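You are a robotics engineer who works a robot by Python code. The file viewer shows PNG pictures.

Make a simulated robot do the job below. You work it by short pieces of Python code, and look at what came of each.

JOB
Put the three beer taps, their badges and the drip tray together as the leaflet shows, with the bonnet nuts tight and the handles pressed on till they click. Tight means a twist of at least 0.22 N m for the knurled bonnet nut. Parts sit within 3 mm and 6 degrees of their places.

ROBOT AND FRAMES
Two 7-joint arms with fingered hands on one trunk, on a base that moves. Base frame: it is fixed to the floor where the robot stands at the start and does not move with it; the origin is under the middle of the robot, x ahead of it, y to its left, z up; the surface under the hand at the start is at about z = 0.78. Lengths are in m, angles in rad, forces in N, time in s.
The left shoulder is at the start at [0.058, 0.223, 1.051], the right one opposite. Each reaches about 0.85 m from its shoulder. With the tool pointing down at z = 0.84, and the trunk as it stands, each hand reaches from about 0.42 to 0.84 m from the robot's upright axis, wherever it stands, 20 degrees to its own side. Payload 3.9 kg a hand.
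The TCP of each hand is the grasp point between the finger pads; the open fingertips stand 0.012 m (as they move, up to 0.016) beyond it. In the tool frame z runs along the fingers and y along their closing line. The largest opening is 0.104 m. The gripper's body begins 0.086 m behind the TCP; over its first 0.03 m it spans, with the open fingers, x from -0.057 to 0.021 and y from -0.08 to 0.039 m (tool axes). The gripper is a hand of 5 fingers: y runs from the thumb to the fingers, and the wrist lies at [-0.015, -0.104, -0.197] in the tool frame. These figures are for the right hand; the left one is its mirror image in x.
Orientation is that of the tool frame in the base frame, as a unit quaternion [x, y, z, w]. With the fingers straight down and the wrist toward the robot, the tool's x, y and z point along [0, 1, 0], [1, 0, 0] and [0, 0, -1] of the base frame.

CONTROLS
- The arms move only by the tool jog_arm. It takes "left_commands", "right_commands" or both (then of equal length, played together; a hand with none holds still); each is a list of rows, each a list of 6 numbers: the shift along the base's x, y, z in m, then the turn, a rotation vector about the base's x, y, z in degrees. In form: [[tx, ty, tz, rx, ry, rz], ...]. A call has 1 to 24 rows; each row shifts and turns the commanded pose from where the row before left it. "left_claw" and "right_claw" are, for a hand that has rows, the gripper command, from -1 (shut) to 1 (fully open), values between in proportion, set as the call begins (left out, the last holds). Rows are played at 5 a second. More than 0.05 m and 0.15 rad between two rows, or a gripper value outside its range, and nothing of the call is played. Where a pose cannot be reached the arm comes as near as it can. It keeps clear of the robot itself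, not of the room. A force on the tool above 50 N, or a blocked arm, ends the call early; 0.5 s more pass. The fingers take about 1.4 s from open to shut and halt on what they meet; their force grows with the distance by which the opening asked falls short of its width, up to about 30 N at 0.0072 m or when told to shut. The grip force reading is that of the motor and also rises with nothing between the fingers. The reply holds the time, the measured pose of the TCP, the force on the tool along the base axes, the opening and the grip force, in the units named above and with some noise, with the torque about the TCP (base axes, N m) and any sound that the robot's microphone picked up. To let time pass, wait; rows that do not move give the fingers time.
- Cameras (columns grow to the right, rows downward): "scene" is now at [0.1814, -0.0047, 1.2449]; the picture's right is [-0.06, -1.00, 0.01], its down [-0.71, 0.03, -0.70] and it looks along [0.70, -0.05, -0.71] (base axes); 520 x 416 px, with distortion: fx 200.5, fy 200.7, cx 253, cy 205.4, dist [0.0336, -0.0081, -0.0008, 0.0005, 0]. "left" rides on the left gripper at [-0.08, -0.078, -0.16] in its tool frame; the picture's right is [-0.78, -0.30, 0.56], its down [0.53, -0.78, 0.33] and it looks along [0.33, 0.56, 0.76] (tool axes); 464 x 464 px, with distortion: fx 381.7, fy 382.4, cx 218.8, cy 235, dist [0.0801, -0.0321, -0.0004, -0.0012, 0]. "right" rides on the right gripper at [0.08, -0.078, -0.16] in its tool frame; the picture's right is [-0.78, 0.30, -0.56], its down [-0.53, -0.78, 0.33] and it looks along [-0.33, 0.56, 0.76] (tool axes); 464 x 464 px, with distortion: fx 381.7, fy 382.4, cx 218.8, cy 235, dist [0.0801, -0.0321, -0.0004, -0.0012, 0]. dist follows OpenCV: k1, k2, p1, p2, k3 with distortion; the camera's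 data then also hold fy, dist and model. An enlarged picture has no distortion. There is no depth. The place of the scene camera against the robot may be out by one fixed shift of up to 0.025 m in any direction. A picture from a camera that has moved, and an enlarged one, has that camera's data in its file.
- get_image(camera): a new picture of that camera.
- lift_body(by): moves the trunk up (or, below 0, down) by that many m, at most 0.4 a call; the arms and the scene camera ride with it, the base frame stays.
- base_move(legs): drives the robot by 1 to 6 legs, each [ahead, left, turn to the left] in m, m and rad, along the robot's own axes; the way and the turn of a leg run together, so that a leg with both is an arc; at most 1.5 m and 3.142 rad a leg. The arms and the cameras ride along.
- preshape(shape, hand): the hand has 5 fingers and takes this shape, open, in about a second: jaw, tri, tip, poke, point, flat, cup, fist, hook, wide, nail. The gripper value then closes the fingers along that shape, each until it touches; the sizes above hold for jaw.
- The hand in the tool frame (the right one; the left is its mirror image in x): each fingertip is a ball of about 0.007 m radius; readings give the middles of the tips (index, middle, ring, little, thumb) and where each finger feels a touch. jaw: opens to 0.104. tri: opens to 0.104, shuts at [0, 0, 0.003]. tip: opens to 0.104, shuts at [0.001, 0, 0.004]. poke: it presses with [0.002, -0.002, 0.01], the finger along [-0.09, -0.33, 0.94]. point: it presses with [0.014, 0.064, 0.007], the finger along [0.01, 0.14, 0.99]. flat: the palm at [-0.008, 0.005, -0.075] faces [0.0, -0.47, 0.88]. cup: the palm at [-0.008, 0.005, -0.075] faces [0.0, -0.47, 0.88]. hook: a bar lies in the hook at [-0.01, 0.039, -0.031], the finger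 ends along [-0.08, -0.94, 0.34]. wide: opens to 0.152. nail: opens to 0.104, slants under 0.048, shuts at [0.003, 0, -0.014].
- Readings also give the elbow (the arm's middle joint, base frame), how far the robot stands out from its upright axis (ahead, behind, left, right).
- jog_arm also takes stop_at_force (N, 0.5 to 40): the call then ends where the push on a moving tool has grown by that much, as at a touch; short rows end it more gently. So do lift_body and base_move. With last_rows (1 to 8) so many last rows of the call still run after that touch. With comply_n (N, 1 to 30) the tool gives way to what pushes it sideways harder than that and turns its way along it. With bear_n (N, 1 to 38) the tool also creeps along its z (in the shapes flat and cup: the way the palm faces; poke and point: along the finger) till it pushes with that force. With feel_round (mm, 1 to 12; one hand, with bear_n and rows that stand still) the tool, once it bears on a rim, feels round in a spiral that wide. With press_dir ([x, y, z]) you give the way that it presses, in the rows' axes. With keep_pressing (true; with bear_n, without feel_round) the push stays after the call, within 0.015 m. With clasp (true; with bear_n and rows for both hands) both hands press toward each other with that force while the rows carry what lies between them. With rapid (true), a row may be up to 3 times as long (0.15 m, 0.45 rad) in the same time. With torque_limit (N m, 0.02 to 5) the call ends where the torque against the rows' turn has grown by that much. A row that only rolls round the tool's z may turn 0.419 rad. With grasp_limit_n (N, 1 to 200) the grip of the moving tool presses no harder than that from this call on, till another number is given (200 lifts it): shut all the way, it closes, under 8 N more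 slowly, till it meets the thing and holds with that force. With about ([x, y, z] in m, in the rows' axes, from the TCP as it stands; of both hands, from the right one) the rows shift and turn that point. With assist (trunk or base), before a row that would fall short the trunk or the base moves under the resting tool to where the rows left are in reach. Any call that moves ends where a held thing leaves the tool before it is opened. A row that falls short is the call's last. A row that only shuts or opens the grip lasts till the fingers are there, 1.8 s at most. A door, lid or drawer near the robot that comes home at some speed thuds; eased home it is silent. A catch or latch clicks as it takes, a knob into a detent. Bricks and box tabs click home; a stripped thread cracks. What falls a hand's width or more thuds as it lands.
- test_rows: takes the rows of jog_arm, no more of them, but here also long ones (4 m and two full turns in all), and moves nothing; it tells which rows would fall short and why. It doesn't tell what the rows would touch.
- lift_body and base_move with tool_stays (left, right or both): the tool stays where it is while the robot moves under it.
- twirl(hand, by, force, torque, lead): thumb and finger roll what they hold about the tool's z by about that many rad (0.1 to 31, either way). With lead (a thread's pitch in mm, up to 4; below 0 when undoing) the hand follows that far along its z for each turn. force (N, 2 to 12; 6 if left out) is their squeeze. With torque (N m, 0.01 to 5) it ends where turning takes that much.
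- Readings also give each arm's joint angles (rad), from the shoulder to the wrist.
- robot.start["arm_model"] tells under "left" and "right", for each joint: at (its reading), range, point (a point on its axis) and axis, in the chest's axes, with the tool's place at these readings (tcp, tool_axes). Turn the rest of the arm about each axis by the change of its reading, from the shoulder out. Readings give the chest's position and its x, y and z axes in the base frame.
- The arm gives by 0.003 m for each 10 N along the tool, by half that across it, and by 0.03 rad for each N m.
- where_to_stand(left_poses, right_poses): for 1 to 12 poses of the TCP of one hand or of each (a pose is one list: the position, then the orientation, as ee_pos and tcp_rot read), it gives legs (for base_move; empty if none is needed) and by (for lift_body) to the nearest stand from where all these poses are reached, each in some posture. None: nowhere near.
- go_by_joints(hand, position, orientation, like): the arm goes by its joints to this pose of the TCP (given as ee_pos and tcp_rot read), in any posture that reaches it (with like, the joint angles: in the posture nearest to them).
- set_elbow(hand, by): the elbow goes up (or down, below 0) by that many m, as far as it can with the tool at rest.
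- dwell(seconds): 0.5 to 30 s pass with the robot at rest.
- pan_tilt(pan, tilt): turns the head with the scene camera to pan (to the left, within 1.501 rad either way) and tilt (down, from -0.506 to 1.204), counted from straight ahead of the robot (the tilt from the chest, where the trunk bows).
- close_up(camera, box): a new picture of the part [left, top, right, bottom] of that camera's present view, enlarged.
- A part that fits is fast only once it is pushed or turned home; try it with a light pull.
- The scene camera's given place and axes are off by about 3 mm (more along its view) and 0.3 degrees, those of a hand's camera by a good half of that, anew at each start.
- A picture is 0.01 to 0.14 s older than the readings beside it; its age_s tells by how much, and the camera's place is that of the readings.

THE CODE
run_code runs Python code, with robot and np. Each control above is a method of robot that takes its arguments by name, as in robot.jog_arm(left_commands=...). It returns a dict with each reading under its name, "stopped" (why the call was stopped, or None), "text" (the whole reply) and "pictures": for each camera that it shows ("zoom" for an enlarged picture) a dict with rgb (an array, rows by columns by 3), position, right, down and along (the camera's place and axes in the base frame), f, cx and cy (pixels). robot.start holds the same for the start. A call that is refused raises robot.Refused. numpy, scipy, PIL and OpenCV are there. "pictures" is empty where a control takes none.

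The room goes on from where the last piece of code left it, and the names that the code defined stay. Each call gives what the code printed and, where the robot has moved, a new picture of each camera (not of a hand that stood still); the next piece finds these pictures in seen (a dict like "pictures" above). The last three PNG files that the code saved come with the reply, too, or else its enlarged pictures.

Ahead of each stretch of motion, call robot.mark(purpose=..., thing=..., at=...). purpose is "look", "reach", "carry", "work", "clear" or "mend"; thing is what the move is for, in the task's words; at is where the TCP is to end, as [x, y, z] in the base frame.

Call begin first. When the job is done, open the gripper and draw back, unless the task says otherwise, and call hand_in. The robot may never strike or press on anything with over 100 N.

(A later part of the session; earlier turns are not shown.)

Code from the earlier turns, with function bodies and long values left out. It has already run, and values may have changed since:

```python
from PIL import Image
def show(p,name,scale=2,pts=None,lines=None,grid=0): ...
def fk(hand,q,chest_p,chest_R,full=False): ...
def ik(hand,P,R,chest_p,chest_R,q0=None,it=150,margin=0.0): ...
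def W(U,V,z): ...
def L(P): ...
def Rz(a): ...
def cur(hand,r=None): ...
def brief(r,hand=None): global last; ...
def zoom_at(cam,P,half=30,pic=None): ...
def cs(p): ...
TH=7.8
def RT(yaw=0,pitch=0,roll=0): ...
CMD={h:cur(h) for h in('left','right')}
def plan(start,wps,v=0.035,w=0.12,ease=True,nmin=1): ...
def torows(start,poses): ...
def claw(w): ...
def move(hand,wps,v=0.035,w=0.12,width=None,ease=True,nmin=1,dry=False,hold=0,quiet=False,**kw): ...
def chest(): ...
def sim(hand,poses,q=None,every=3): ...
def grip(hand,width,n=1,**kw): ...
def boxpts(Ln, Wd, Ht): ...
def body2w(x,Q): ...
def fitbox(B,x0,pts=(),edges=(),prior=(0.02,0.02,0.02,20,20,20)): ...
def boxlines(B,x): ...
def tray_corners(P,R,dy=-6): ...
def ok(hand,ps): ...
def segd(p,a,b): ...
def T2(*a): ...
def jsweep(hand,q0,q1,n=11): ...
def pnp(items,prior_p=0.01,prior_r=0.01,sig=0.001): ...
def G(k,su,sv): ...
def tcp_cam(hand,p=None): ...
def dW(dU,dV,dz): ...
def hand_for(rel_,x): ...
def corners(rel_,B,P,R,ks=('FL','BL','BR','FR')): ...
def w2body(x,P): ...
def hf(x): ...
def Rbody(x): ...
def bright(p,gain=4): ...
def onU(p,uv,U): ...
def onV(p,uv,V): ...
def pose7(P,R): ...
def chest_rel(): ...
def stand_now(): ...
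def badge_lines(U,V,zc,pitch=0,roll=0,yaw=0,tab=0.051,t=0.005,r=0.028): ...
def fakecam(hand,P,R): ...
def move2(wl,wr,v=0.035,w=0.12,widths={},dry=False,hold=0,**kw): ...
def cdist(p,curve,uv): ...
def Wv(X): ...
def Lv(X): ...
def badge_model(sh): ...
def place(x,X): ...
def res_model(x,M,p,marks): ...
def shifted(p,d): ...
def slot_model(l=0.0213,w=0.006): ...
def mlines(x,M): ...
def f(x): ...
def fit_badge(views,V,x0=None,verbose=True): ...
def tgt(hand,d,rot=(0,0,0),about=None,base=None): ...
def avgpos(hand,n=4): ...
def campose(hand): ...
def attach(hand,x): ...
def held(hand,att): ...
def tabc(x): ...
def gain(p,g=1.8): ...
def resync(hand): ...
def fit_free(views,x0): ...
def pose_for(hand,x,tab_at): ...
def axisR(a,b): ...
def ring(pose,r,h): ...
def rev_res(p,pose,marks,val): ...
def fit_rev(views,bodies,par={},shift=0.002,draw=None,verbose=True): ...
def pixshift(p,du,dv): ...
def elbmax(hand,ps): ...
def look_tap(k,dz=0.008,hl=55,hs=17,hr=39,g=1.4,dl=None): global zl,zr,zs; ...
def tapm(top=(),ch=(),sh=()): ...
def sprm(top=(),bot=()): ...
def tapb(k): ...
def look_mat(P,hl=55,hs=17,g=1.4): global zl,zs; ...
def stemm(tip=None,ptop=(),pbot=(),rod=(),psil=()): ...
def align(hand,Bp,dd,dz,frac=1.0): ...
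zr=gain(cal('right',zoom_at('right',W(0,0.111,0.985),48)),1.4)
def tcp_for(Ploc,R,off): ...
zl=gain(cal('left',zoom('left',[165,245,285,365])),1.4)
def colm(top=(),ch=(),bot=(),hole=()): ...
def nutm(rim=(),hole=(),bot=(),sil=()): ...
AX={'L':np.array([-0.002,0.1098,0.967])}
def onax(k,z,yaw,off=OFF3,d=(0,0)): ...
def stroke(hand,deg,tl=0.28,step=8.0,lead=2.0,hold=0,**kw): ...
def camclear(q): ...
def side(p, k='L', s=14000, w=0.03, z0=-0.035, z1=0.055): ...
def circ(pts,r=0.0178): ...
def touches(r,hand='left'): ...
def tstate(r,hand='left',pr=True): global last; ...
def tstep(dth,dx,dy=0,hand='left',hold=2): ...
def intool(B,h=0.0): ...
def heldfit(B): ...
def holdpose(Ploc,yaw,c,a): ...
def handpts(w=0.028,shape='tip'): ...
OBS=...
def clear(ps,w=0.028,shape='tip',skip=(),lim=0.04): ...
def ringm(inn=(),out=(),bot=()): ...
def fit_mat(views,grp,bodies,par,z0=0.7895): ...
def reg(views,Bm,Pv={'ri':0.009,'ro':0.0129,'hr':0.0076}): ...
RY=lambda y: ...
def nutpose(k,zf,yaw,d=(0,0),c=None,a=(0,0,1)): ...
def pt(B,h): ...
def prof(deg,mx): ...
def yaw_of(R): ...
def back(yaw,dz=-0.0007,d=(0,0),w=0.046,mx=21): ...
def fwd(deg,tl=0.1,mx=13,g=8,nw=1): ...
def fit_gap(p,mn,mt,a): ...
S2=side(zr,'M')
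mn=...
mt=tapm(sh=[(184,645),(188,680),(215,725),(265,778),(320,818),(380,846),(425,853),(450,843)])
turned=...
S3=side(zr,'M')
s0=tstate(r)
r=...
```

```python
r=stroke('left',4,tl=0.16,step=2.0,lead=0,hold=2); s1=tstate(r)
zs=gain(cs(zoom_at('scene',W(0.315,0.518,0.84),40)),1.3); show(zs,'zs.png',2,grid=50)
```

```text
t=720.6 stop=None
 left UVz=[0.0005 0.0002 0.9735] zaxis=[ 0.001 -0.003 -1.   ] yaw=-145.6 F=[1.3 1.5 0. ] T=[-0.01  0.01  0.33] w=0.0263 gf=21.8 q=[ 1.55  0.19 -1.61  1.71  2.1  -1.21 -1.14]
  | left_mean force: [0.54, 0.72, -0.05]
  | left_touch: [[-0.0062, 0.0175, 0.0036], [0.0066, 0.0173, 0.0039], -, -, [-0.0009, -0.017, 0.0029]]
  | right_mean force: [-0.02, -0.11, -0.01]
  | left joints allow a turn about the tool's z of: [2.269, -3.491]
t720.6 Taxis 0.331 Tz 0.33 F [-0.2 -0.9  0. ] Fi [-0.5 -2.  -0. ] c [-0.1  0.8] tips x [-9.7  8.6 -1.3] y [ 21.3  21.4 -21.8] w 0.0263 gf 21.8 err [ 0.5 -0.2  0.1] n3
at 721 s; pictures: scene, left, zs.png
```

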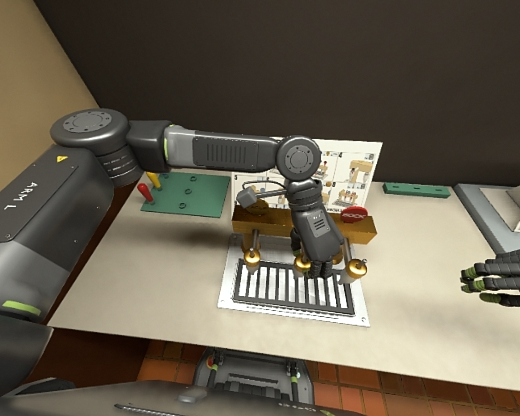

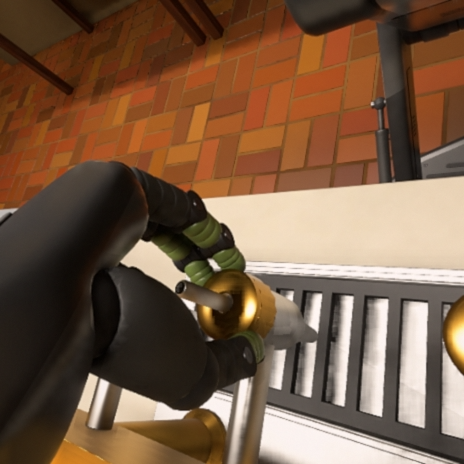

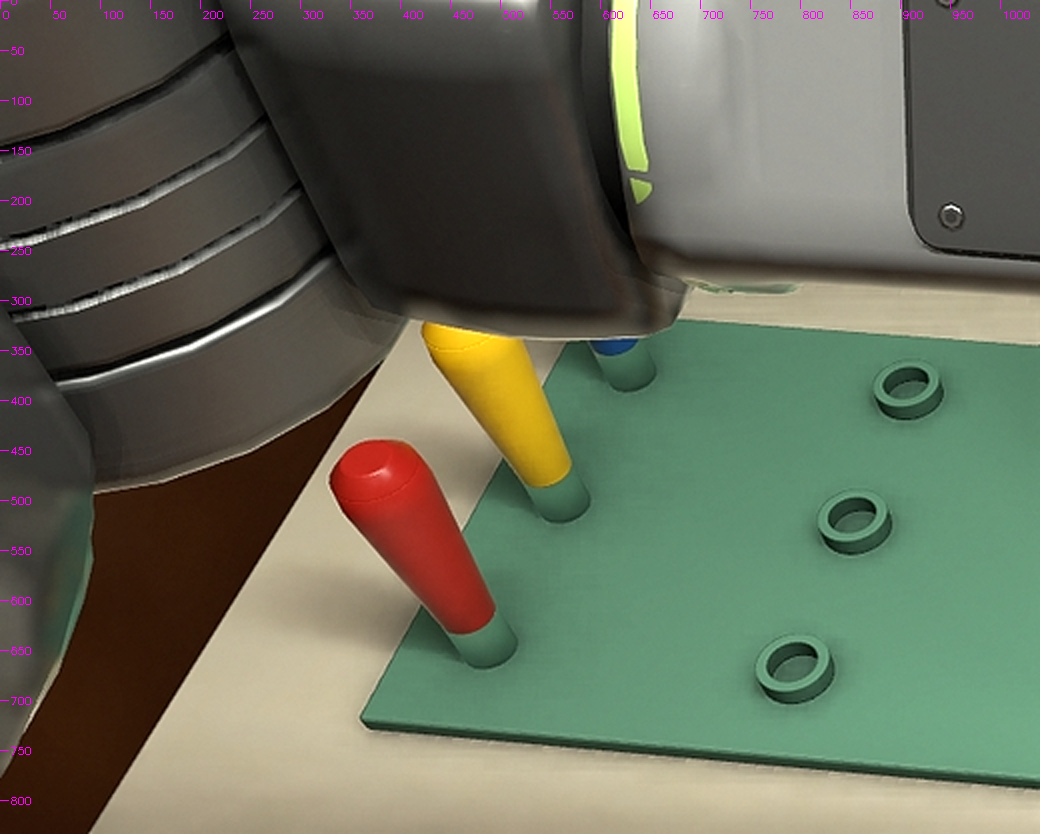

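```python
HP={'red':(0.246,0.518),'yellow':(0.315,0.518),'blue':(0.385,0.518)}
qs=np.array([1.33,0.91,-1.63,1.61,1.45,-0.66,-0.09])
def probe(P,R,q0,skip,w=0.05):
    q,e=ik('left',P,R,*chest(),q0,150,0.0); pts=Lv(fk('left',q,*chest(),True)[2])
    sh,wr_,el=pts[1],pts[5],pts[3]; a=(wr_-sh)/np.linalg.norm(wr_-sh); c=sh+a*((el-sh)@a)
    worst=c[1]+np.linalg.norm(el-c)*np.sqrt(1-a[1]**2)
    H,Hr,nm=handpts(w,'tri'); X=Lv(H@R.T+P)
    return q,'e %.4f q %s elbV %.3f worst %.3f handV %.3f handU %.3f %s'%(e,np.round(q,2),el[1],worst,(X[:,1]+Hr).max(),(X[:,0]+Hr).max(),clear([(P,R)],w,'tri',skip=skip))
for k,(u,v) in HP.items():
    print(k)
    for y in (30,15,0,-15,-30,-45,-60,-75):
        q,s=probe(W(u,v,0.868),RT(y),qs,(k,) if k=='red' else (k,'red')); print(' ',y,s)
```

```text
red
  30 e 0.0000 q [ 1.27  1.14 -1.57  1.6   0.78 -1.    1.28] elbV 0.594 worst 0.594 handV 0.583 handU 0.295 {'yellow': (0.007, 'index', 0)}
  15 e 0.0001 q [ 1.29  1.19 -1.6   1.57  0.91 -0.8   0.96] elbV 0.601 worst 0.601 handV 0.581 handU 0.297 {'yellow': (0.002, 'index', 0)}
  0 e 0.0001 q [ 1.31  1.21 -1.63  1.51  1.17 -0.65  0.52] elbV 0.604 worst 0.604 handV 0.578 handU 0.296 {'yellow': (0.004, 'index', 0)}
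  -15 e 0.0001 q [ 1.3   1.2  -1.61  1.42  1.55 -0.6  -0.06] elbV 0.604 worst 0.604 handV 0.604 handU 0.298 {'yellow': (0.002, 'middle', 0)}
  -30 e 0.0002 q [ 1.26  1.17 -1.55  1.28  1.9  -0.7  -0.62] elbV 0.599 worst 0.599 handV 0.628 handU 0.305 {'yellow': (0.007, 'middle', 0)}
  -45 e 0.0000 q [ 1.23  1.1  -1.47  1.12  2.09 -0.89 -1.04] elbV 0.588 worst 0.588 handV 0.647 handU 0.310 {'yellow': (0.015, 'middle', 0)}
  -60 e 0.0001 q [ 1.23  1.   -1.43  0.93  2.17 -1.12 -1.36] elbV 0.571 worst 0.572 handV 0.661 handU 0.311 {'yellow': (0.02, 'ring', 0)}
  -75 e 0.0001 q [ 1.26  0.88 -1.41  0.68  2.18 -1.36 -1.66] elbV 0.544 worst 0.545 handV 0.667 handU 0.309 {'yellow': (0.023, 'little', 0)}
yellow
  30 e 0.0002 q [ 1.32  0.94 -1.58  1.27  0.88 -0.95  1.14] elbV 0.558 worst 0.558 handV 0.583 handU 0.364 {'blue': (0.008, 'index', 0)}
  15 e 0.0001 q [ 1.33  0.98 -1.61  1.25  1.05 -0.77  0.8 ] elbV 0.567 worst 0.567 handV 0.581 handU 0.366 {'blue': (0.003, 'index', 0)}
  0 e 0.0001 q [ 1.33  1.   -1.61  1.19  1.35 -0.65  0.31] elbV 0.570 worst 0.570 handV 0.578 handU 0.366 {'blue': (0.005, 'index', 0)}
  -15 e 0.0001 q [ 1.3   0.98 -1.55  1.07  1.71 -0.67 -0.27] elbV 0.566 worst 0.566 handV 0.604 handU 0.367 {'blue': (0.003, 'middle', 0)}
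  -30 e 0.0002 q [ 1.28  0.92 -1.48  0.89  1.98 -0.81 -0.78] elbV 0.554 worst 0.554 handV 0.628 handU 0.374 {'blue': (0.007, 'middle', 0)}
  -45 e 0.0001 q [ 1.28  0.8  -1.41  0.62  2.11 -1.05 -1.21] elbV 0.527 worst 0.528 handV 0.647 handU 0.379 {'blue': (0.016, 'middle', 0)}
  -60 e 0.0062 q [ 1.33  0.57 -1.38  0.13  2.16 -1.35 -1.65] elbV 0.465 worst 0.465 handV 0.661 handU 0.380 {'blue': (0.021, 'ring', 0)}
  -75 e 0.0288 q [ 1.33  0.6  -1.39  0.23  2.14 -1.44 -1.8 ] elbV 0.475 worst 0.476 handV 0.667 handU 0.378 {'blue': (0.023, 'little', 0)}
blue
  30 e 0.0001 q [ 1.35  0.68 -1.59  0.81  1.05 -0.85  0.9 ] elbV 0.497 worst 0.497 handV 0.583 handU 0.434 {'yellow': (0.008, 'thumb', 0)}
  15 e 0.0001 q [ 1.36  0.72 -1.6   0.79  1.27 -0.72  0.5 ] elbV 0.506 worst 0.506 handV 0.581 handU 0.436 {'yellow': (-0.003, 'thumb', 0)}
  0 e 0.0001 q [ 1.33  0.71 -1.54  0.68  1.59 -0.69 -0.05] elbV 0.504 worst 0.504 handV 0.578 handU 0.435 {'yellow': (-0.009, 'thumb', 0)}
  -15 e 0.0002 q [ 1.32  0.62 -1.44  0.43  1.89 -0.8  -0.65] elbV 0.481 worst 0.481 handV 0.604 handU 0.437 {'yellow': (-0.003, 'thumb', 0)}
  -30 e 0.0127 q [ 1.34  0.5  -1.37  0.13  2.07 -0.99 -1.14] elbV 0.446 worst 0.446 handV 0.628 handU 0.444 {'yellow': (0.008, 'thumb', 0)}
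  -45 e 0.0344 q [ 1.36  0.43 -1.33  0.03  2.11 -1.17 -1.47] elbV 0.425 worst 0.451 handV 0.647 handU 0.449 {'yellow': (0.021, 'thumb', 0)}
  -60 e 0.0564 q [ 1.33  0.62 -1.4   0.33  2.14 -1.19 -1.52] elbV 0.478 worst 0.479 handV 0.661 handU 0.450 {'yellow': (0.035, 'thumb', 0)}
  -75 e 0.0774 q [ 1.35  0.61 -1.42  0.33  2.15 -1.31 -1.72] elbV 0.477 worst 0.477 handV 0.667 handU 0.448 {}
at 721 s; pictures: none, as the robot has not moved
```

```python
l0=L(CMD['left'][0]); print(l0)
w1=[(W(l0[0],l0[1],1.0),RT(-144)),(W(l0[0],l0[1]+0.004,1.04),RT(-138))]
w2=[(W(0.025,0.08,1.07),RT(-118)),
     (W(0.085,0.19,1.07),RT(-92)),
     (W(0.19,0.30,1.04),RT(-70)),
     (W(0.24,0.43,0.985),RT(-58)),
     (W(0.246,0.505,0.945),RT(-55)),
     (W(0.246,0.518,0.92),RT(-55))]
ps=plan(CMD['left'],w1+w2,0.033,0.12); print(len(ps), ok('left',ps), elbmax('left',ps), clear(ps,0.054,'tri'))
q=sim('left',ps,every=2)
```

```text
[0.0001 0.0004 0.9736]
elbow V max 0.590 (worst posture 0.590)
23 True 0.589751064311985 {'yellow': (0.034, 'middle', 22), 'red': (0.024, 'thumb', 22), 'bY': (0.019, 'middle', 8), 'bB': (0.025, 'thumb', 0), 'rodM': (0.019, 'ring', 0)}
0 0.0 [ 1.57  0.2  -1.6   1.72  2.12 -1.22 -1.12] tcp [0.    0.    0.988] elb [0.06  0.349 1.196] wr [0.094 0.048 1.186]
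2 0.0 [ 1.67  0.26 -1.54  1.79  2.17 -1.19 -0.94] tcp [0.    0.006 1.044] elb [0.055 0.369 1.23 ] wr [0.087 0.068 1.241]
4 0.0 [ 1.73  0.48 -1.53  1.92  2.16 -1.13 -0.77] tcp [0.018 0.06  1.068] elb [0.032 0.437 1.246] wr [0.086 0.14  1.265]
6 0.0 [ 1.76  0.7  -1.55  2.    2.12 -1.1  -0.67] tcp [0.043 0.119 1.07 ] elb [-0.005  0.5    1.247] wr [0.091 0.213 1.267]
8 0.0 [ 1.78  0.88 -1.58  2.01  2.08 -1.09 -0.6 ] tcp [0.077 0.178 1.07 ] elb [-0.045  0.545  1.244] wr [0.101 0.28  1.267]
10 0.0 [ 1.77  0.98 -1.6   1.91  2.06 -1.09 -0.61] tcp [0.12  0.227 1.065] elb [-0.068  0.565  1.238] wr [0.125 0.333 1.262]
12 0.0 [ 1.74  1.01 -1.63  1.77  2.03 -1.08 -0.64] tcp [0.169 0.272 1.05 ] elb [-0.075  0.571  1.23 ] wr [0.157 0.377 1.247]
14 0.0001 [ 1.7   1.05 -1.64  1.64  2.02 -1.06 -0.68] tcp [0.202 0.323 1.032] elb [-0.085  0.579  1.222] wr [0.176 0.426 1.229]
16 0.0001 [ 1.65  1.08 -1.65  1.49  2.05 -1.06 -0.8 ] tcp [0.227 0.381 1.008] elb [-0.092  0.584  1.212] wr [0.192 0.48  1.205]
18 0.0001 [ 1.59  1.1  -1.64  1.34  2.09 -1.05 -0.92] tcp [0.241 0.44  0.981] elb [-0.1    0.589  1.201] wr [0.198 0.536 1.178]
20 0.0 [ 1.51  1.11 -1.63  1.16  2.17 -1.08 -1.1 ] tcp [0.246 0.5   0.95 ] elb [-0.102  0.589  1.188] wr [0.199 0.594 1.147]
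22 0.0001 [ 1.44  1.09 -1.62  1.07  2.21 -1.06 -1.2 ] tcp [0.246 0.518 0.92 ] elb [-0.098  0.586  1.176] wr [0.198 0.612 1.117]
at 721 s; pictures: scene
```

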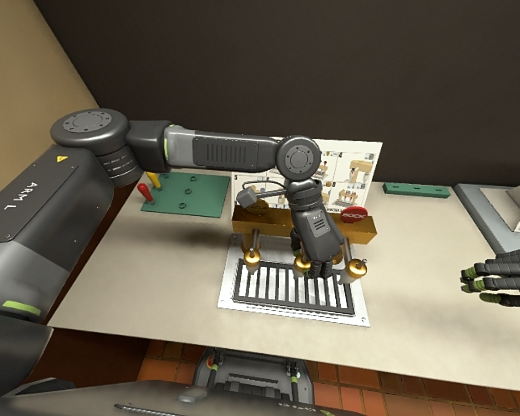

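```python
robot.mark(purpose='clear',thing='bonnet nut of the middle tap',at=[float(x) for x in W(l0[0],l0[1],1.04)])
ps=[CMD['left']]+plan(CMD['left'],w1,0.022,0.12)
r=robot.jog_arm(left_commands=torows(CMD['left'],ps),left_claw=claw(0.052),grasp_limit_n=8); brief(r,'left'); CMD['left']=ps[-1]
if not r['stopped']:
    robot.mark(purpose='reach',thing='red handle',at=[float(x) for x in W(0.246,0.518,0.868)])
    w2[-3]=(w2[-3][0],RT(-56)); w2[-2]=(w2[-2][0],RT(-51)); w2[-1]=(w2[-1][0],RT(-50))
    ps=plan(CMD['left'],w2,0.033,0.12); assert ok('left',ps) and elbmax('left',ps)<0.605
    r=move('left',w2,v=0.033,w=0.12,hold=1)
    print(L(tcp_cam('left')[0]))
    look_mat((0.246,0.518,0.845),hl=85,hs=30)
```

```text
t=723.2 stop=None
 left UVz=[-0.0017  0.0042  1.0404] zaxis=[ 0.003  0.001 -1.   ] yaw=-138.4 F=[-0.6 -0.   0.3] T=[ 0.03 -0.01 -0.01] w=0.0520 gf=0.0 q=[ 1.66  0.24 -1.54  1.78  2.16 -1.2  -0.96]
  | left joints allow a turn about the tool's z of: [2.443, -3.491]
elbow V max 0.590 (worst posture 0.591)
t=728.2 stop=None
 left UVz=[0.2464 0.5183 0.9194] zaxis=[ 0.001  0.004 -1.   ] yaw=-50.3 F=[-0.5 -0.3 -0.6] T=[ 0.03 -0.    0.  ] w=0.0520 gf=0.0 q=[ 1.42  1.12 -1.6   1.14  2.15 -1.   -1.08]
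  | left joints allow a turn about the tool's z of: [0.873, -3.665]
  meas-cmd [ 0.0004  0.0003 -0.0006] 0.36
[0.2472 0.5204 0.9216]
at 728 s; pictures: scene, left, zl.png, zs.png
```

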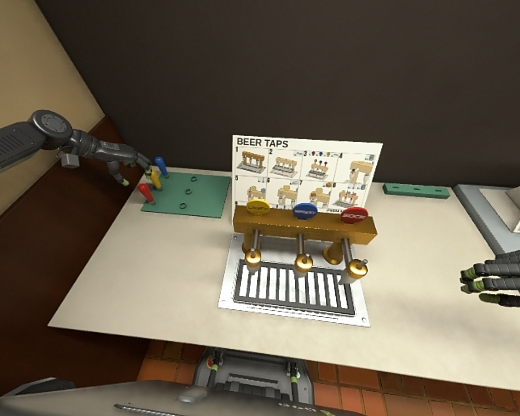

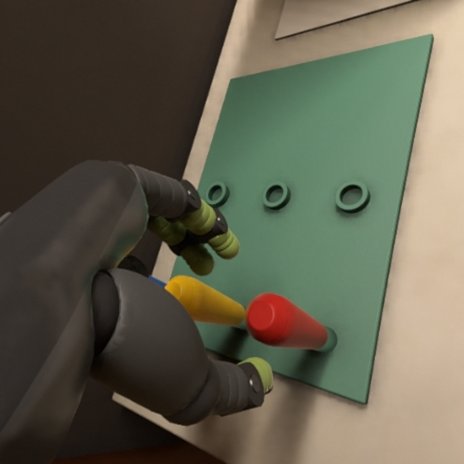

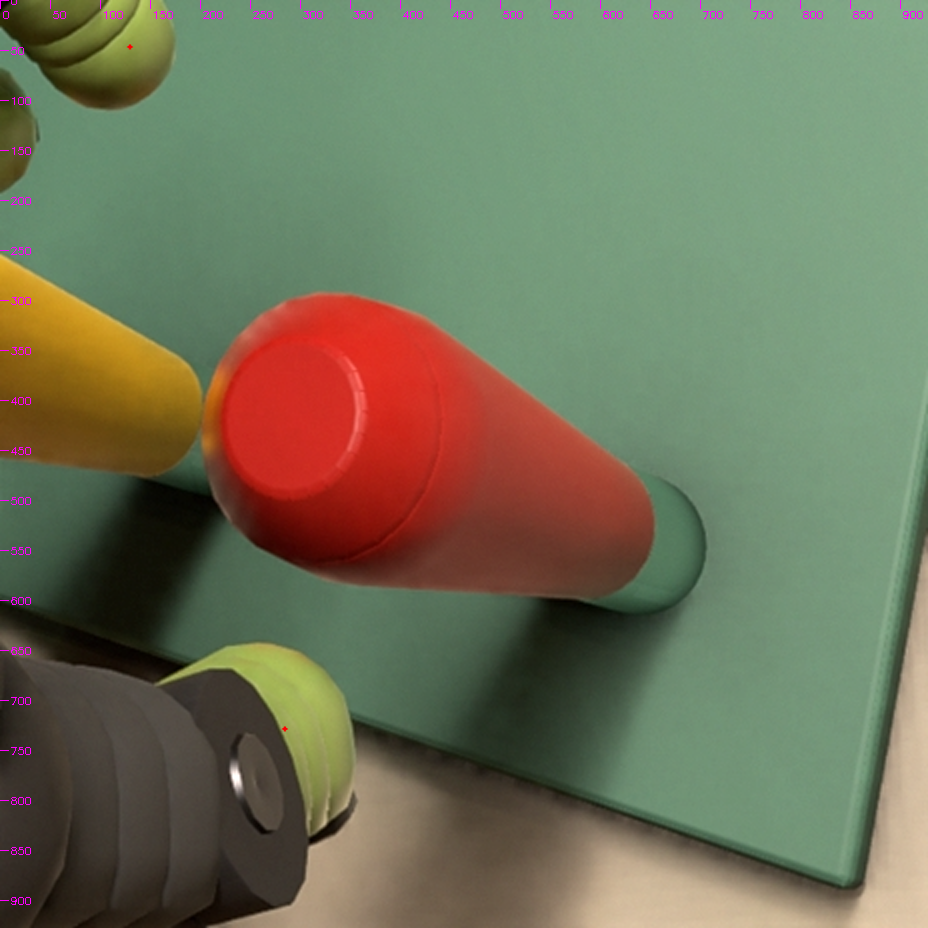

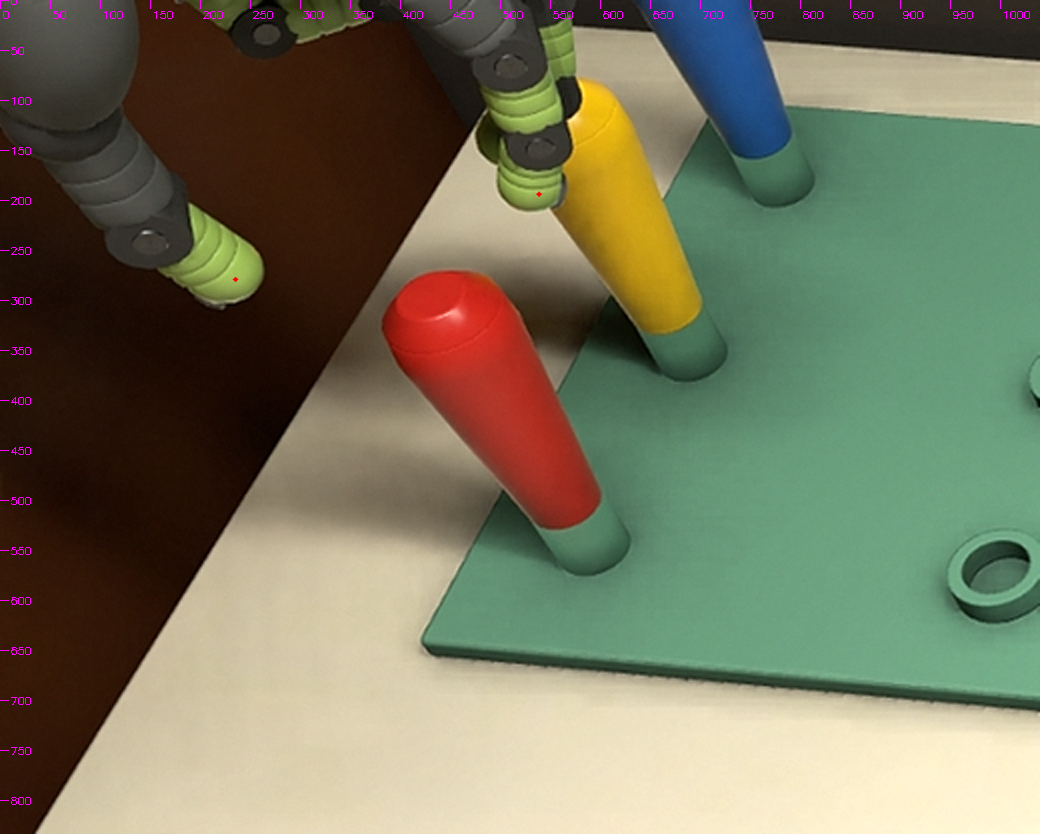

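```python
ml=[('c','rt','ht',[(300,340),(255,355),(228,390),(222,425),(235,470),(280,497),(325,483),(355,450),(364,410),(355,370),(330,346)]),
    ('c','rc','hc',[(425,355),(438,390),(441,430),(432,475),(408,515),(375,545),(335,561)]),
    ('c','rf','hf',[(640,482),(652,505),(654,530),(645,560),(625,585),(595,597)]),
    ('c','rb',0,[(675,484),(698,508),(706,545),(697,580),(672,606),(640,614),(612,609)])]
ms=[('c','rt','ht',[(445,274),(415,281),(397,299),(403,315),(425,320),(455,311),(468,293),(462,278)]),
    ('c','rc','hc',[(392,342),(410,351),(435,352),(465,343),(490,326),(502,305)]),
    ('c','rf','hf',[(542,526),(558,529),(580,523),(596,510),(601,496)]),
    ('c','rb',0,[(565,569),(585,575),(610,568),(626,553),(630,540)])]
par={'rt':(0.008,.003),'ht':(0.1,.005),'rc':(0.014,.003),'hc':(0.092,.005),'rf':(0.01,.003),'hf':(0.018,.005),'rb':(0.01,.003)}
B,HPar,S=fit_rev([(zl,{'h':ml}),(zs,{'h':ms})],{'h':([0.246,0.518,0.7912,0,0],[0.01,0.01,0.0003,1e-4,1e-4])},par=par,shift=0.004,draw=[0,1])
print(intool(B['h']))
```

```text
h [0.2454 0.5181 0.7913] lean deg [ 0. -0.]
{'rt': 0.0081, 'ht': 0.1, 'rc': 0.0138, 'hc': 0.0943, 'rf': 0.0094, 'hf': 0.0196, 'rb': 0.0096} shifts [-0.0038 -0.0039  0.0044] rms 1.0
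(array([-0.0031,  0.001 ,  0.1303]), array([-0.1,  0.2]))
at 728 s; pictures: f0.png, f1.png
```

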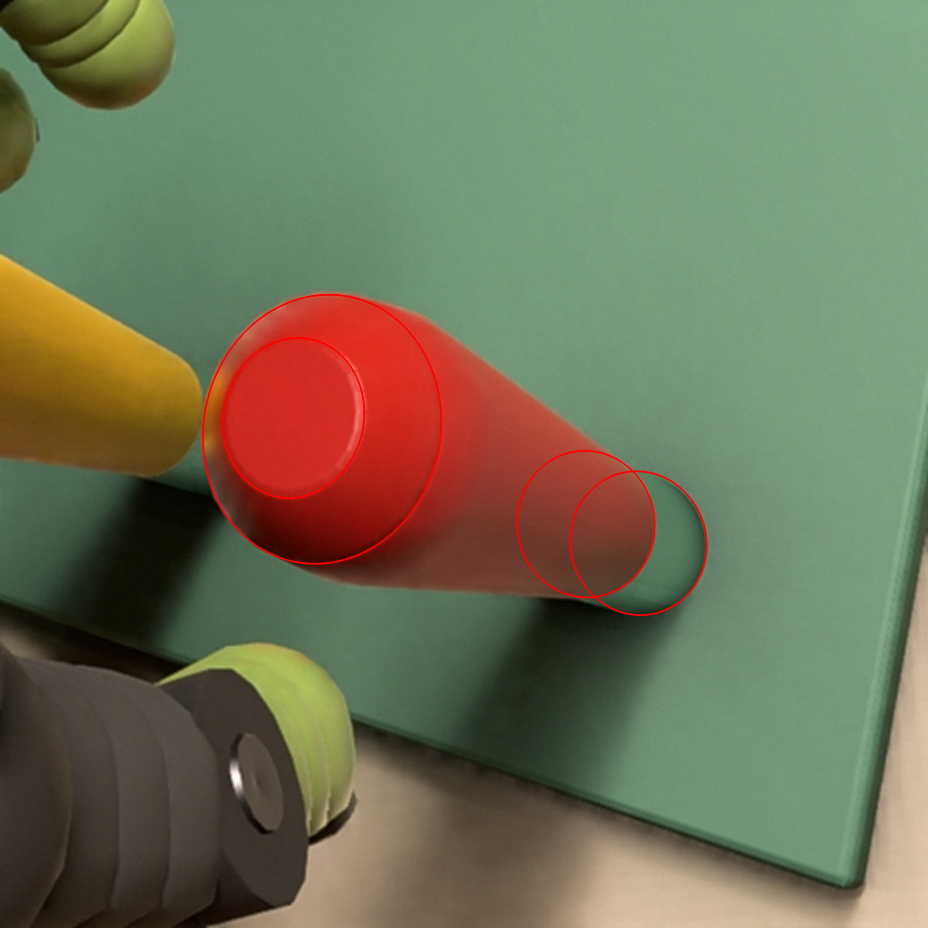

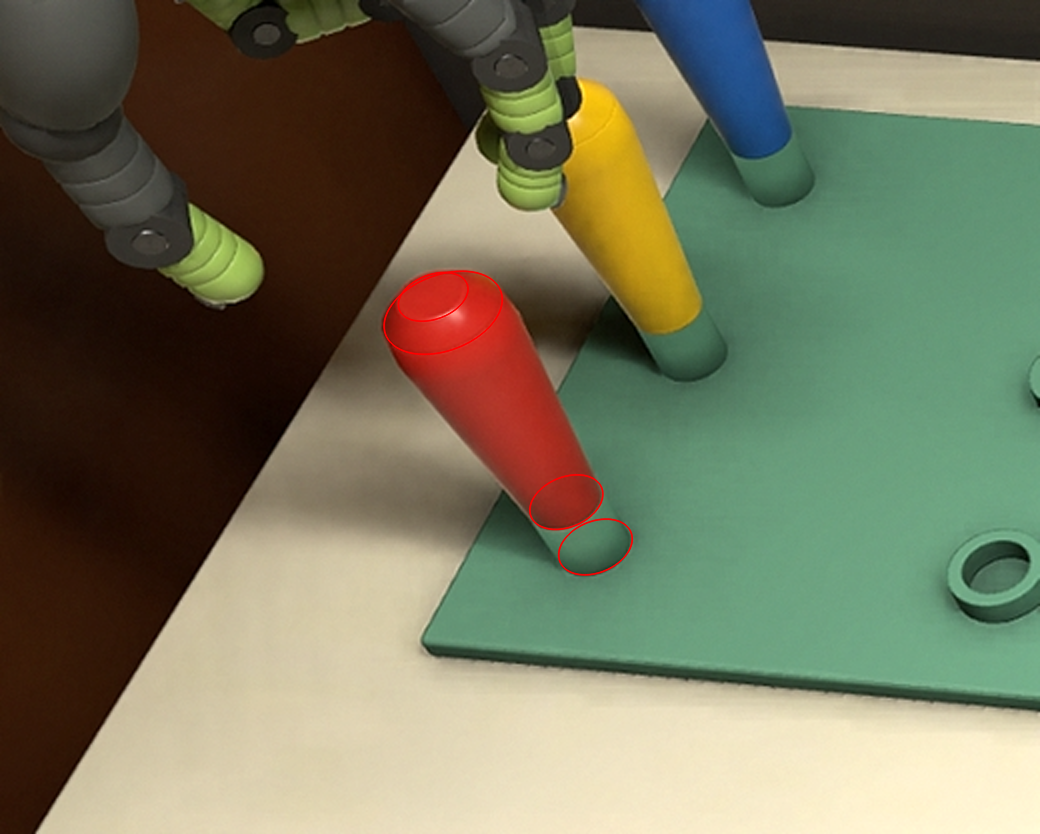

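```python
def hm(top=(),cr=(),fer=(),bot=(),sil=(),fsil=()):
    m=[]
    if top: m.append(('c',0.0081,0.100,list(top)))
    if cr: m.append(('c',0.0138,0.0943,list(cr)))
    if fer: m.append(('c',0.0094,0.0196,list(fer)))
    if bot: m.append(('c',0.0096,0,list(bot)))
    if sil: m.append(('s',0.0076,list(sil),0.092))
    if fsil: m.append(('s',0.0096,list(fsil)))
    return m
d=Rz(-TH)@CMD['left'][1]@np.array([-0.0024,0.0009,0]); print(d)
wps=[tgt('left',(d[0],d[1],-0.018)),tgt('left',(d[0],d[1],-0.0505))]
print(clear(plan(CMD['left'],wps,0.01),0.046,'tri'))
r=move('left',wps,v=0.01,width=0.046,hold=1)
print(np.round(r['left_fingertips'],4), touches(r)); print(L(tcp_cam('left')[0]))
look_mat((0.246,0.518,0.85),hl=105,hs=30)
```

```text
[-0.0013 -0.0022  0.    ]
{'yellow': (0.021, 'ring', 6), 'red': (0.004, 'thumb', 3)}
t=730.1 stop=None
 left UVz=[0.2442 0.5166 0.8703] zaxis=[ 0.001  0.002 -1.   ] yaw=-50.3 F=[-0.5  0.9 -0.3] T=[-0.05  0.03  0.02] w=0.0463 gf=0.0 q=[ 1.35  1.09 -1.64  1.1   2.21 -0.91 -1.16]
  | left joints allow a turn about the tool's z of: [0.698, -0.524]
  meas-cmd [-0.0006  0.0008  0.0008] 0.31
[[-0.0086  0.0303  0.0039]
 [ 0.0091  0.0305  0.0041]
 [ 0.0247 -0.0068 -0.0549]
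 [ 0.0355 -0.0076 -0.0605]
 [ 0.     -0.0312  0.0038]] []
[0.2442 0.5164 0.8723]
at 730 s; pictures: scene, left, zl.png, zs.png
```

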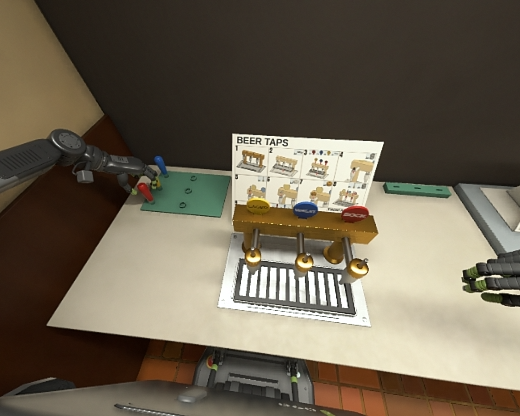

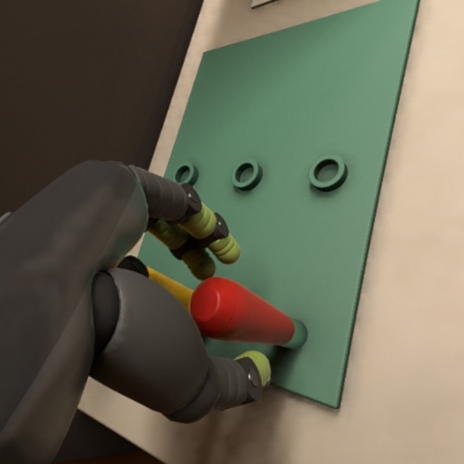

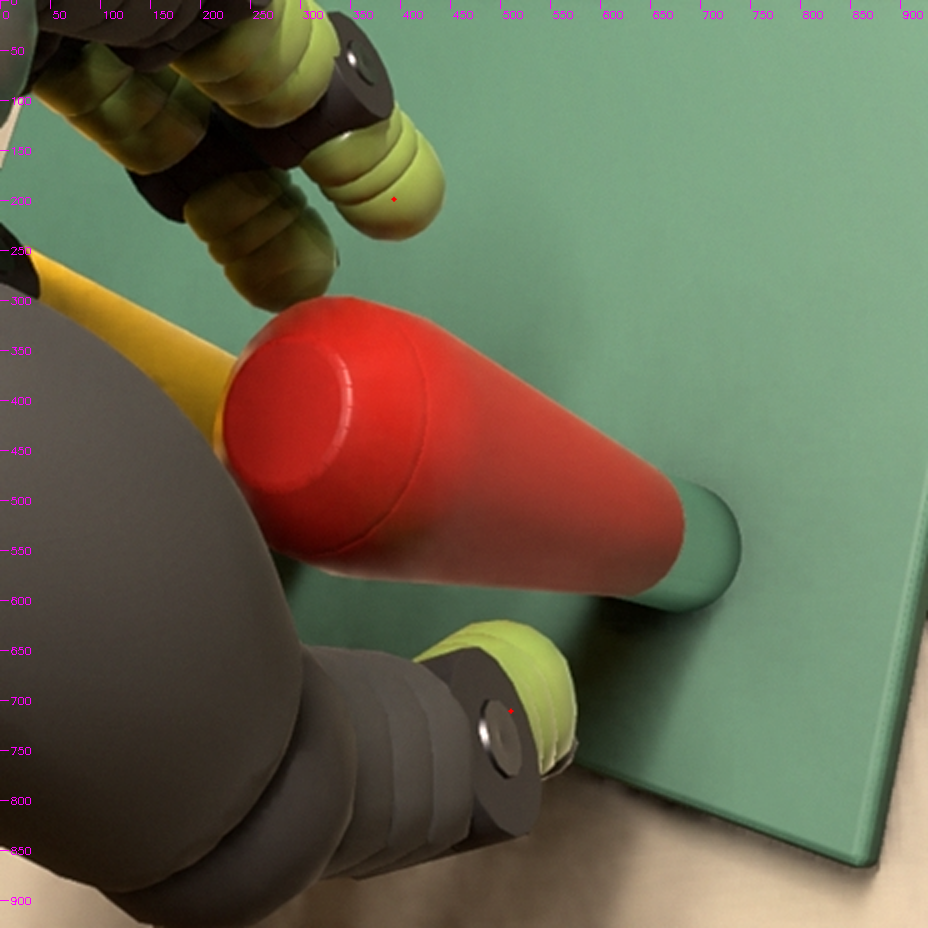

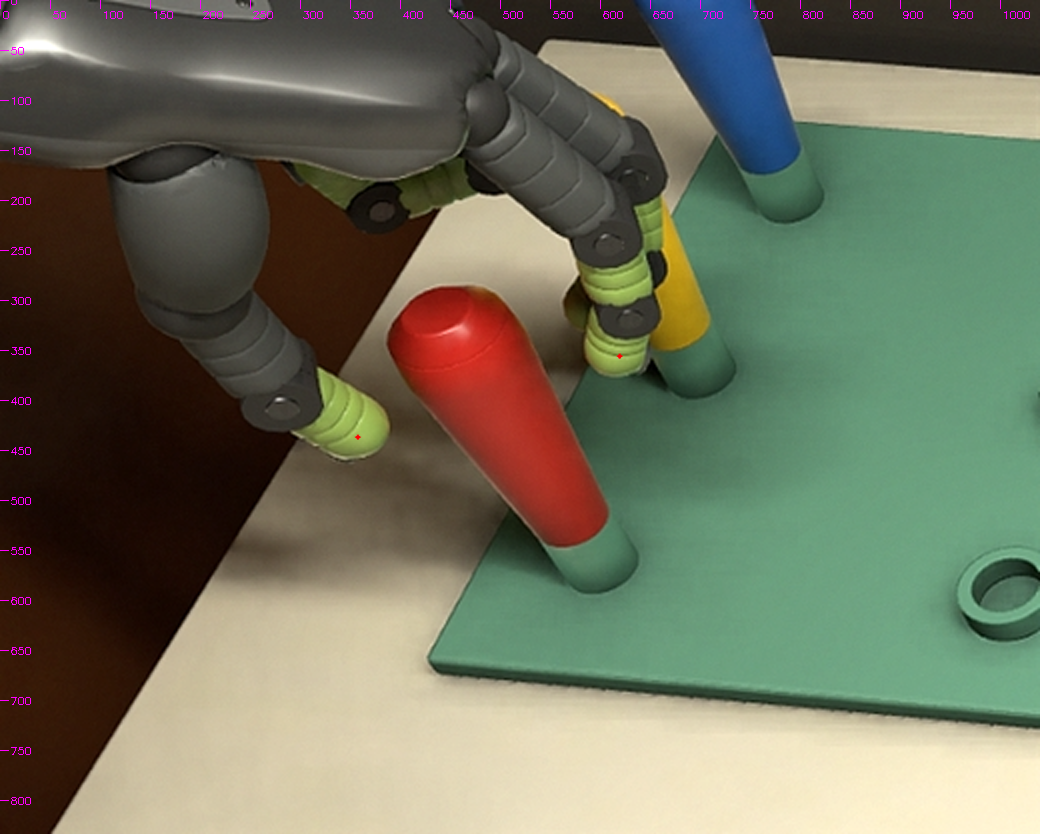

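```python
ml=hm(top=[(295,334),(255,348),(230,380),(224,420),(238,465),(275,490),(315,478),(342,445),(351,405),(343,365),(322,341)],
      cr=[(405,335),(420,365),(427,405),(422,450),(400,500),(370,533),(335,552)],
      fer=[(672,483),(683,505),(684,530),(675,560),(655,585),(628,595)],
      bot=[(712,487),(734,510),(741,545),(732,580),(708,604),(678,612),(650,607)])
B1,_,_=fit_rev([(zl,{'h':ml})],{'h':([0.245,0.518,0.7913,0,0],[0.01,0.01,0.005,1e-4,1e-4])})
c_,a_=intool(B1['h'],0.077); print(c_,a_,intool(B1['h']))
if np.hypot(c_[0]+0.0005,c_[1])<0.0018:
    r=grip('left',0.0,n=1,grasp_limit_n=8)
    print(np.round(r['left_fingertips'],4), touches(r))
    look_mat((0.246,0.518,0.85),hl=105,hs=30)
```

```text
h [0.244  0.5174 0.7921] lean deg [-0. -0.]
{} shifts [] rms 1.84
[ 0.0005 -0.0009  0.0032] [-0.1  0.3] (array([ 0.0003, -0.0006,  0.0802]), array([-0.1,  0.3]))
t=731.7 stop=None
 left UVz=[0.245  0.5165 0.8698] zaxis=[ 0.001  0.004 -1.   ] yaw=-50.3 F=[-0.4 -0.6  0.2] T=[ 0.01 -0.04  0.02] w=0.0219 gf=6.0 q=[ 1.35  1.09 -1.64  1.1   2.21 -0.91 -1.16]
  | left_mean force: [-0.13, 0.12, 0.24]
  | left_touch: [[-0.0057, 0.0114, 0.0036], [0.0068, 0.011, 0.0033], -, -, [0.0007, -0.0149, 0.0015]]
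  | right_mean force: [-0.03, -0.23, 0.02]
  | left joints allow a turn about the tool's z of: [0.698, -0.524]
[[-0.0086  0.016   0.0044]
 [ 0.0087  0.0171  0.0043]
 [ 0.0253 -0.007  -0.0564]
 [ 0.0366 -0.0085 -0.0631]
 [ 0.0004 -0.0206  0.0032]] [[-0.0057, 0.0114, 0.0036], [0.0068, 0.011, 0.0033], [0.0007, -0.0149, 0.0015]]
at 732 s; pictures: scene, left, zl.png, zs.png
```

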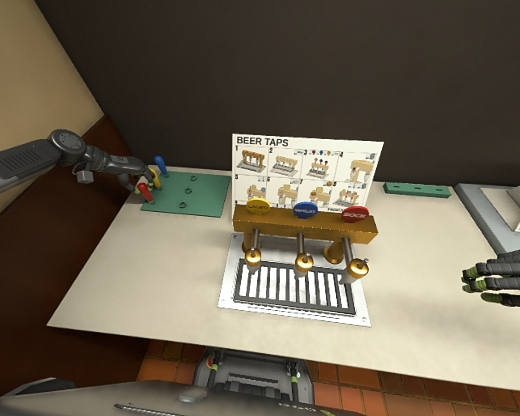

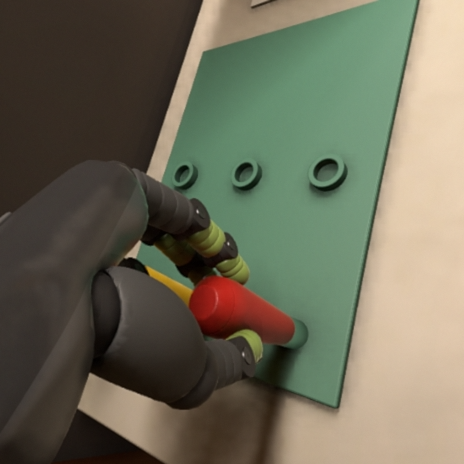

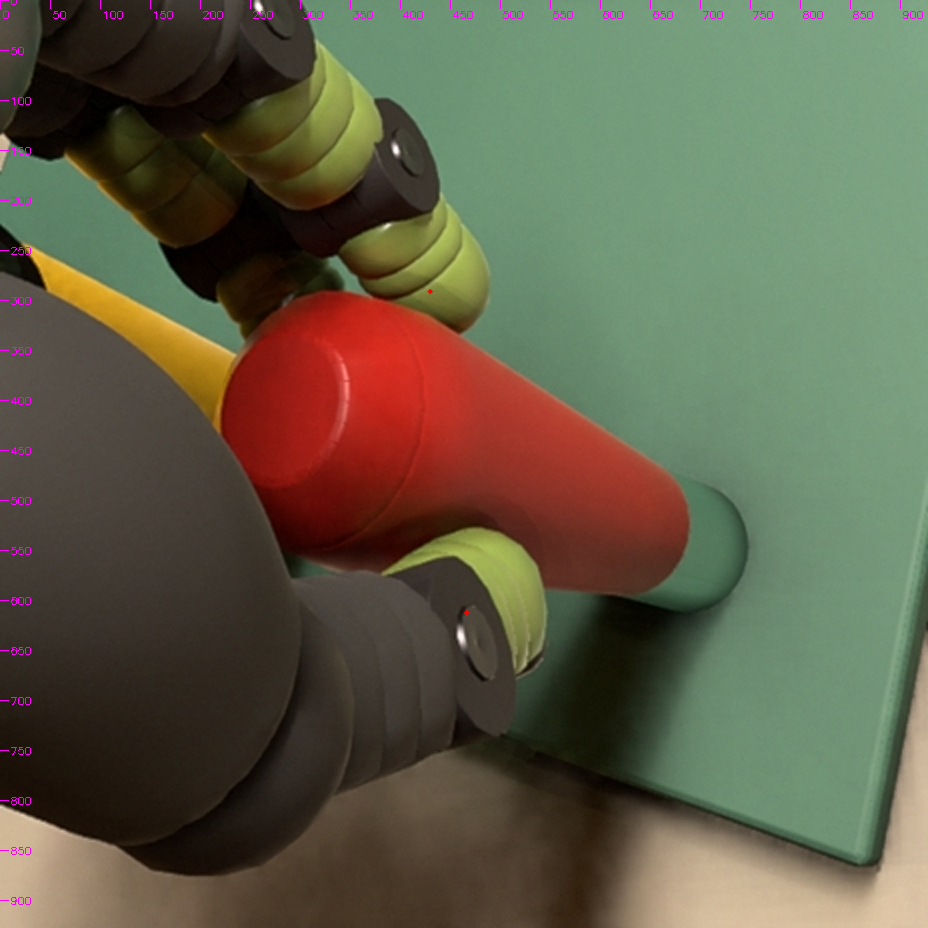

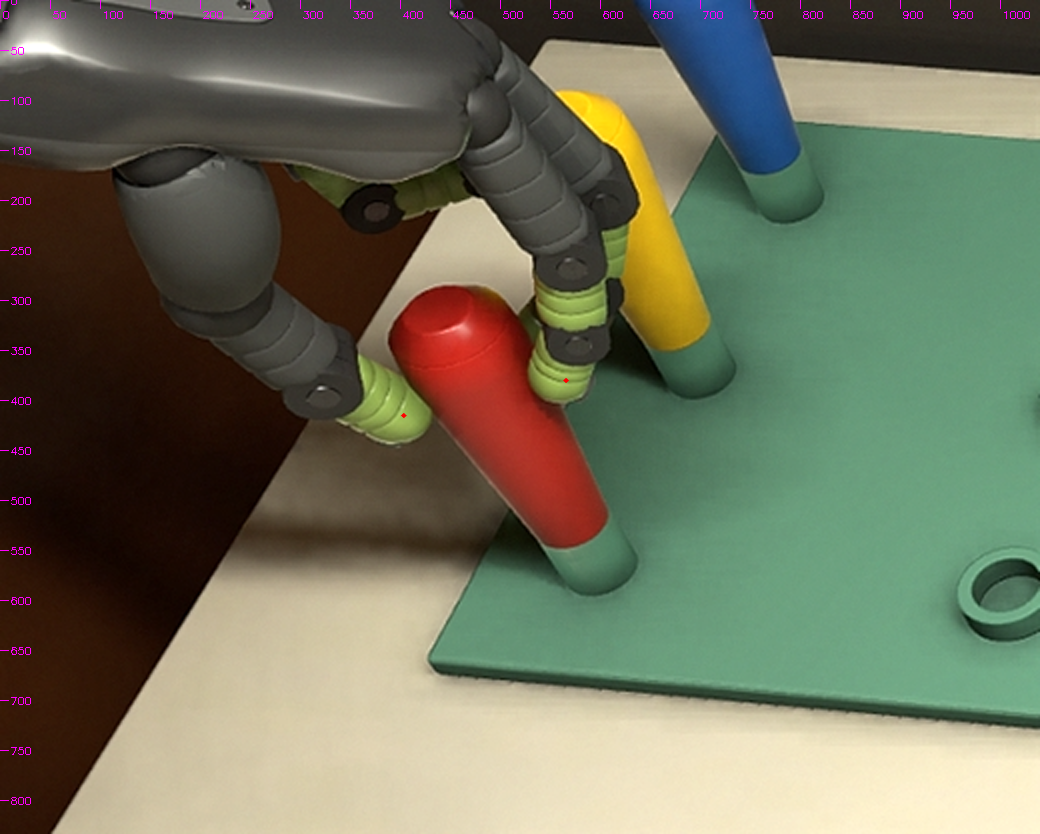

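```python
cH=np.array([0.0,-0.0008,0.0802])
def hpose(u,v,zf,yaw,c=None,a=(0,0,1)): return holdpose((u,v,zf),yaw,cH if c is None else c,a)
def hclear(ps,c,skip=()):
    out={}
    for i,(P,R) in enumerate(ps):
        hs=np.linspace(0,0.1,11); X=Lv((c[None,:]-hs[:,None]*np.array([0,0,1.]))@R.T+P); rr0=np.interp(hs,[0,0.02,0.084,0.1],[.0096,.0096,.0155,.012])
        for k,(u,v,z0,z1,r0,r1) in OBS.items():
            if k in skip: continue
            zc=np.clip(X[:,2],z0,z1); rr=r0+(r1-r0)*(zc-z0)/(z1-z0)
            dh=np.maximum(np.hypot(X[:,0]-u,X[:,1]-v)-rr-rr0,0); d=np.hypot(dh,X[:,2]-zc).min()
            if k not in out or d<out[k][0]: out[k]=(round(float(d),3),i)
    return {k:v for k,v in out.items() if v[0]<0.05}
OBS.pop('red',None)
l0=L(CMD['left'][0]); a=AX['R']
wps=[(W(l0[0],l0[1]-0.001,0.90),RT(-50)),
     hpose(0.235,0.44,0.895,-54),
     hpose(0.185,0.31,0.985,-62),
     hpose(0.075,0.20,1.05,-70),
     hpose(0.03,0.08,1.055,-70),
     hpose(0.006,-0.07,1.048,-62),
     hpose(a[0]+0.001,a[1]-0.0005,1.025,-60)]
ps=plan(CMD['left'],wps,0.034,0.12); print(len(ps), ok('left',ps), elbmax('left',ps), clear(ps,0.03,'tri'), hclear(ps,cH))
q=sim('left',ps,every=2)
```

```text
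elbow V max 0.597 (worst posture 0.597)
26 True 0.5966675497243631 {'yellow': (0.024, 'middle', 0)} {'yellow': (0.04, 0), 'rodL': (0.047, 17), 'rodR': (0.01, 25), 'bY': (0.031, 16), 'rodM': (0.039, 21)}
0 0.0 [ 1.38  1.1  -1.64  1.11  2.2  -0.93 -1.13] tcp [0.245 0.515 0.885] elb [-0.102  0.59   1.164] wr [0.189 0.605 1.082]
2 0.0 [ 1.49  1.13 -1.65  1.23  2.13 -0.99 -1.01] tcp [0.242 0.495 0.934] elb [-0.109  0.595  1.183] wr [0.189 0.586 1.131]
4 0.0 [ 1.6   1.13 -1.66  1.42  2.04 -1.   -0.82] tcp [0.235 0.438 0.976] elb [-0.109  0.596  1.2  ] wr [0.186 0.531 1.174]
6 0.0 [ 1.68  1.12 -1.66  1.56  1.99 -1.03 -0.67] tcp [0.221 0.386 1.015] elb [-0.105  0.593  1.214] wr [0.177 0.482 1.212]
8 0.0 [ 1.76  1.09 -1.65  1.7   1.96 -1.05 -0.52] tcp [0.198 0.334 1.05 ] elb [-0.099  0.589  1.227] wr [0.16  0.432 1.247]
10 0.0 [ 1.83  1.06 -1.63  1.83  1.95 -1.07 -0.38] tcp [0.168 0.287 1.081] elb [-0.093  0.583  1.241] wr [0.135 0.387 1.278]
12 0.0 [ 1.91  1.05 -1.6   1.99  1.96 -1.1  -0.23] tcp [0.12  0.247 1.112] elb [-0.094  0.582  1.256] wr [0.092 0.349 1.309]
14 0.0 [ 1.97  0.99 -1.57  2.11  1.96 -1.08 -0.07] tcp [0.077 0.203 1.13 ] elb [-0.083  0.57   1.273] wr [0.055 0.306 1.327]
16 0.0001 [ 2.02  0.84 -1.58  2.18  1.88 -1.02  0.16] tcp [0.05  0.145 1.134] elb [-0.053  0.538  1.297] wr [0.028 0.248 1.331]
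18 0.0 [ 2.06  0.63 -1.59  2.18  1.8  -0.96  0.39] tcp [0.03  0.08  1.135] elb [-0.019  0.485  1.324] wr [0.009 0.184 1.332]
20 0.0 [ 2.11  0.41 -1.61  2.11  1.69 -0.92  0.65] tcp [0.02  0.015 1.134] elb [0.003 0.419 1.352] wr [-0.008  0.117  1.331]
22 0.0001 [ 2.14  0.18 -1.63  2.    1.61 -0.91  0.85] tcp [ 0.01 -0.05  1.13] elb [0.013 0.348 1.37 ] wr [-0.024  0.05   1.327]
24 0.0 [ 2.15  0.01 -1.66  1.89  1.54 -0.9   0.99] tcp [ 0.002 -0.102  1.112] elb [0.014 0.289 1.372] wr [-0.037 -0.003  1.31 ]
25 0.0 [ 2.14 -0.03 -1.67  1.87  1.52 -0.9   1.02] tcp [ 0.    -0.111  1.105] elb [0.014 0.277 1.37 ] wr [-0.039 -0.013  1.302]
at 732 s; pictures: scene
```

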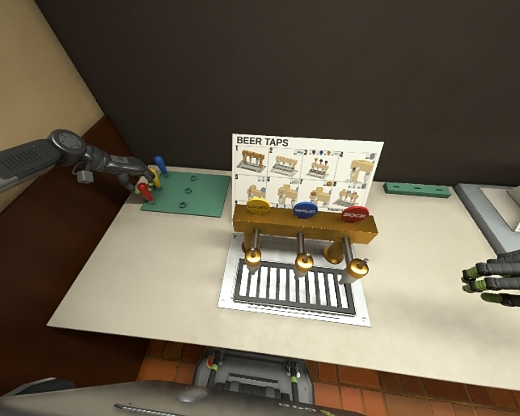

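```python
robot.mark(purpose='carry',thing='red handle to the right tap',at=[float(x) for x in W(a[0],a[1],1.07)])
print(len(plan(CMD['left'],wps,0.0375,0.12)))
r=move('left',wps,v=0.0375,w=0.12,grasp_limit_n=16)
print(np.round(r['left_fingertips'],4), touches(r))
print(L(tcp_cam('left')[0]))
look_tap('R',dz=0.075,hl=115,hs=30,hr=95,dl=0.08)
```

```text
23
t=737.5 stop=None
 left UVz=[-0.     -0.1109  1.1059] zaxis=[ 0.    -0.002 -1.   ] yaw=-60.1 F=[ 0.2 -1.  -0.9] T=[-0.   -0.02 -0.02] w=0.0196 gf=11.2 q=[ 2.14 -0.02 -1.66  1.89  1.51 -0.9   1.03]
  | left_touch: [[-0.0058, 0.0094, 0.0026], [0.0071, 0.0118, 0.0029], -, -, [0.0012, -0.0159, 0.0031]]
  | left joints allow a turn about the tool's z of: [2.094, -0.873]
  meas-cmd [-0.0002  0.0003  0.0007] 0.15
[[-0.0082  0.0136  0.0049]
 [ 0.009   0.016   0.0043]
 [ 0.0264 -0.0042 -0.0651]
 [ 0.0369 -0.0063 -0.0702]
 [ 0.0004 -0.0206  0.0032]] [[-0.0058, 0.0094, 0.0026], [0.0071, 0.0118, 0.0029], [0.0012, -0.0159, 0.0031]]
[ 0.0003 -0.1112  1.107 ]
at 737 s; pictures: scene, left, zl.png, zs.png, zr.png
```

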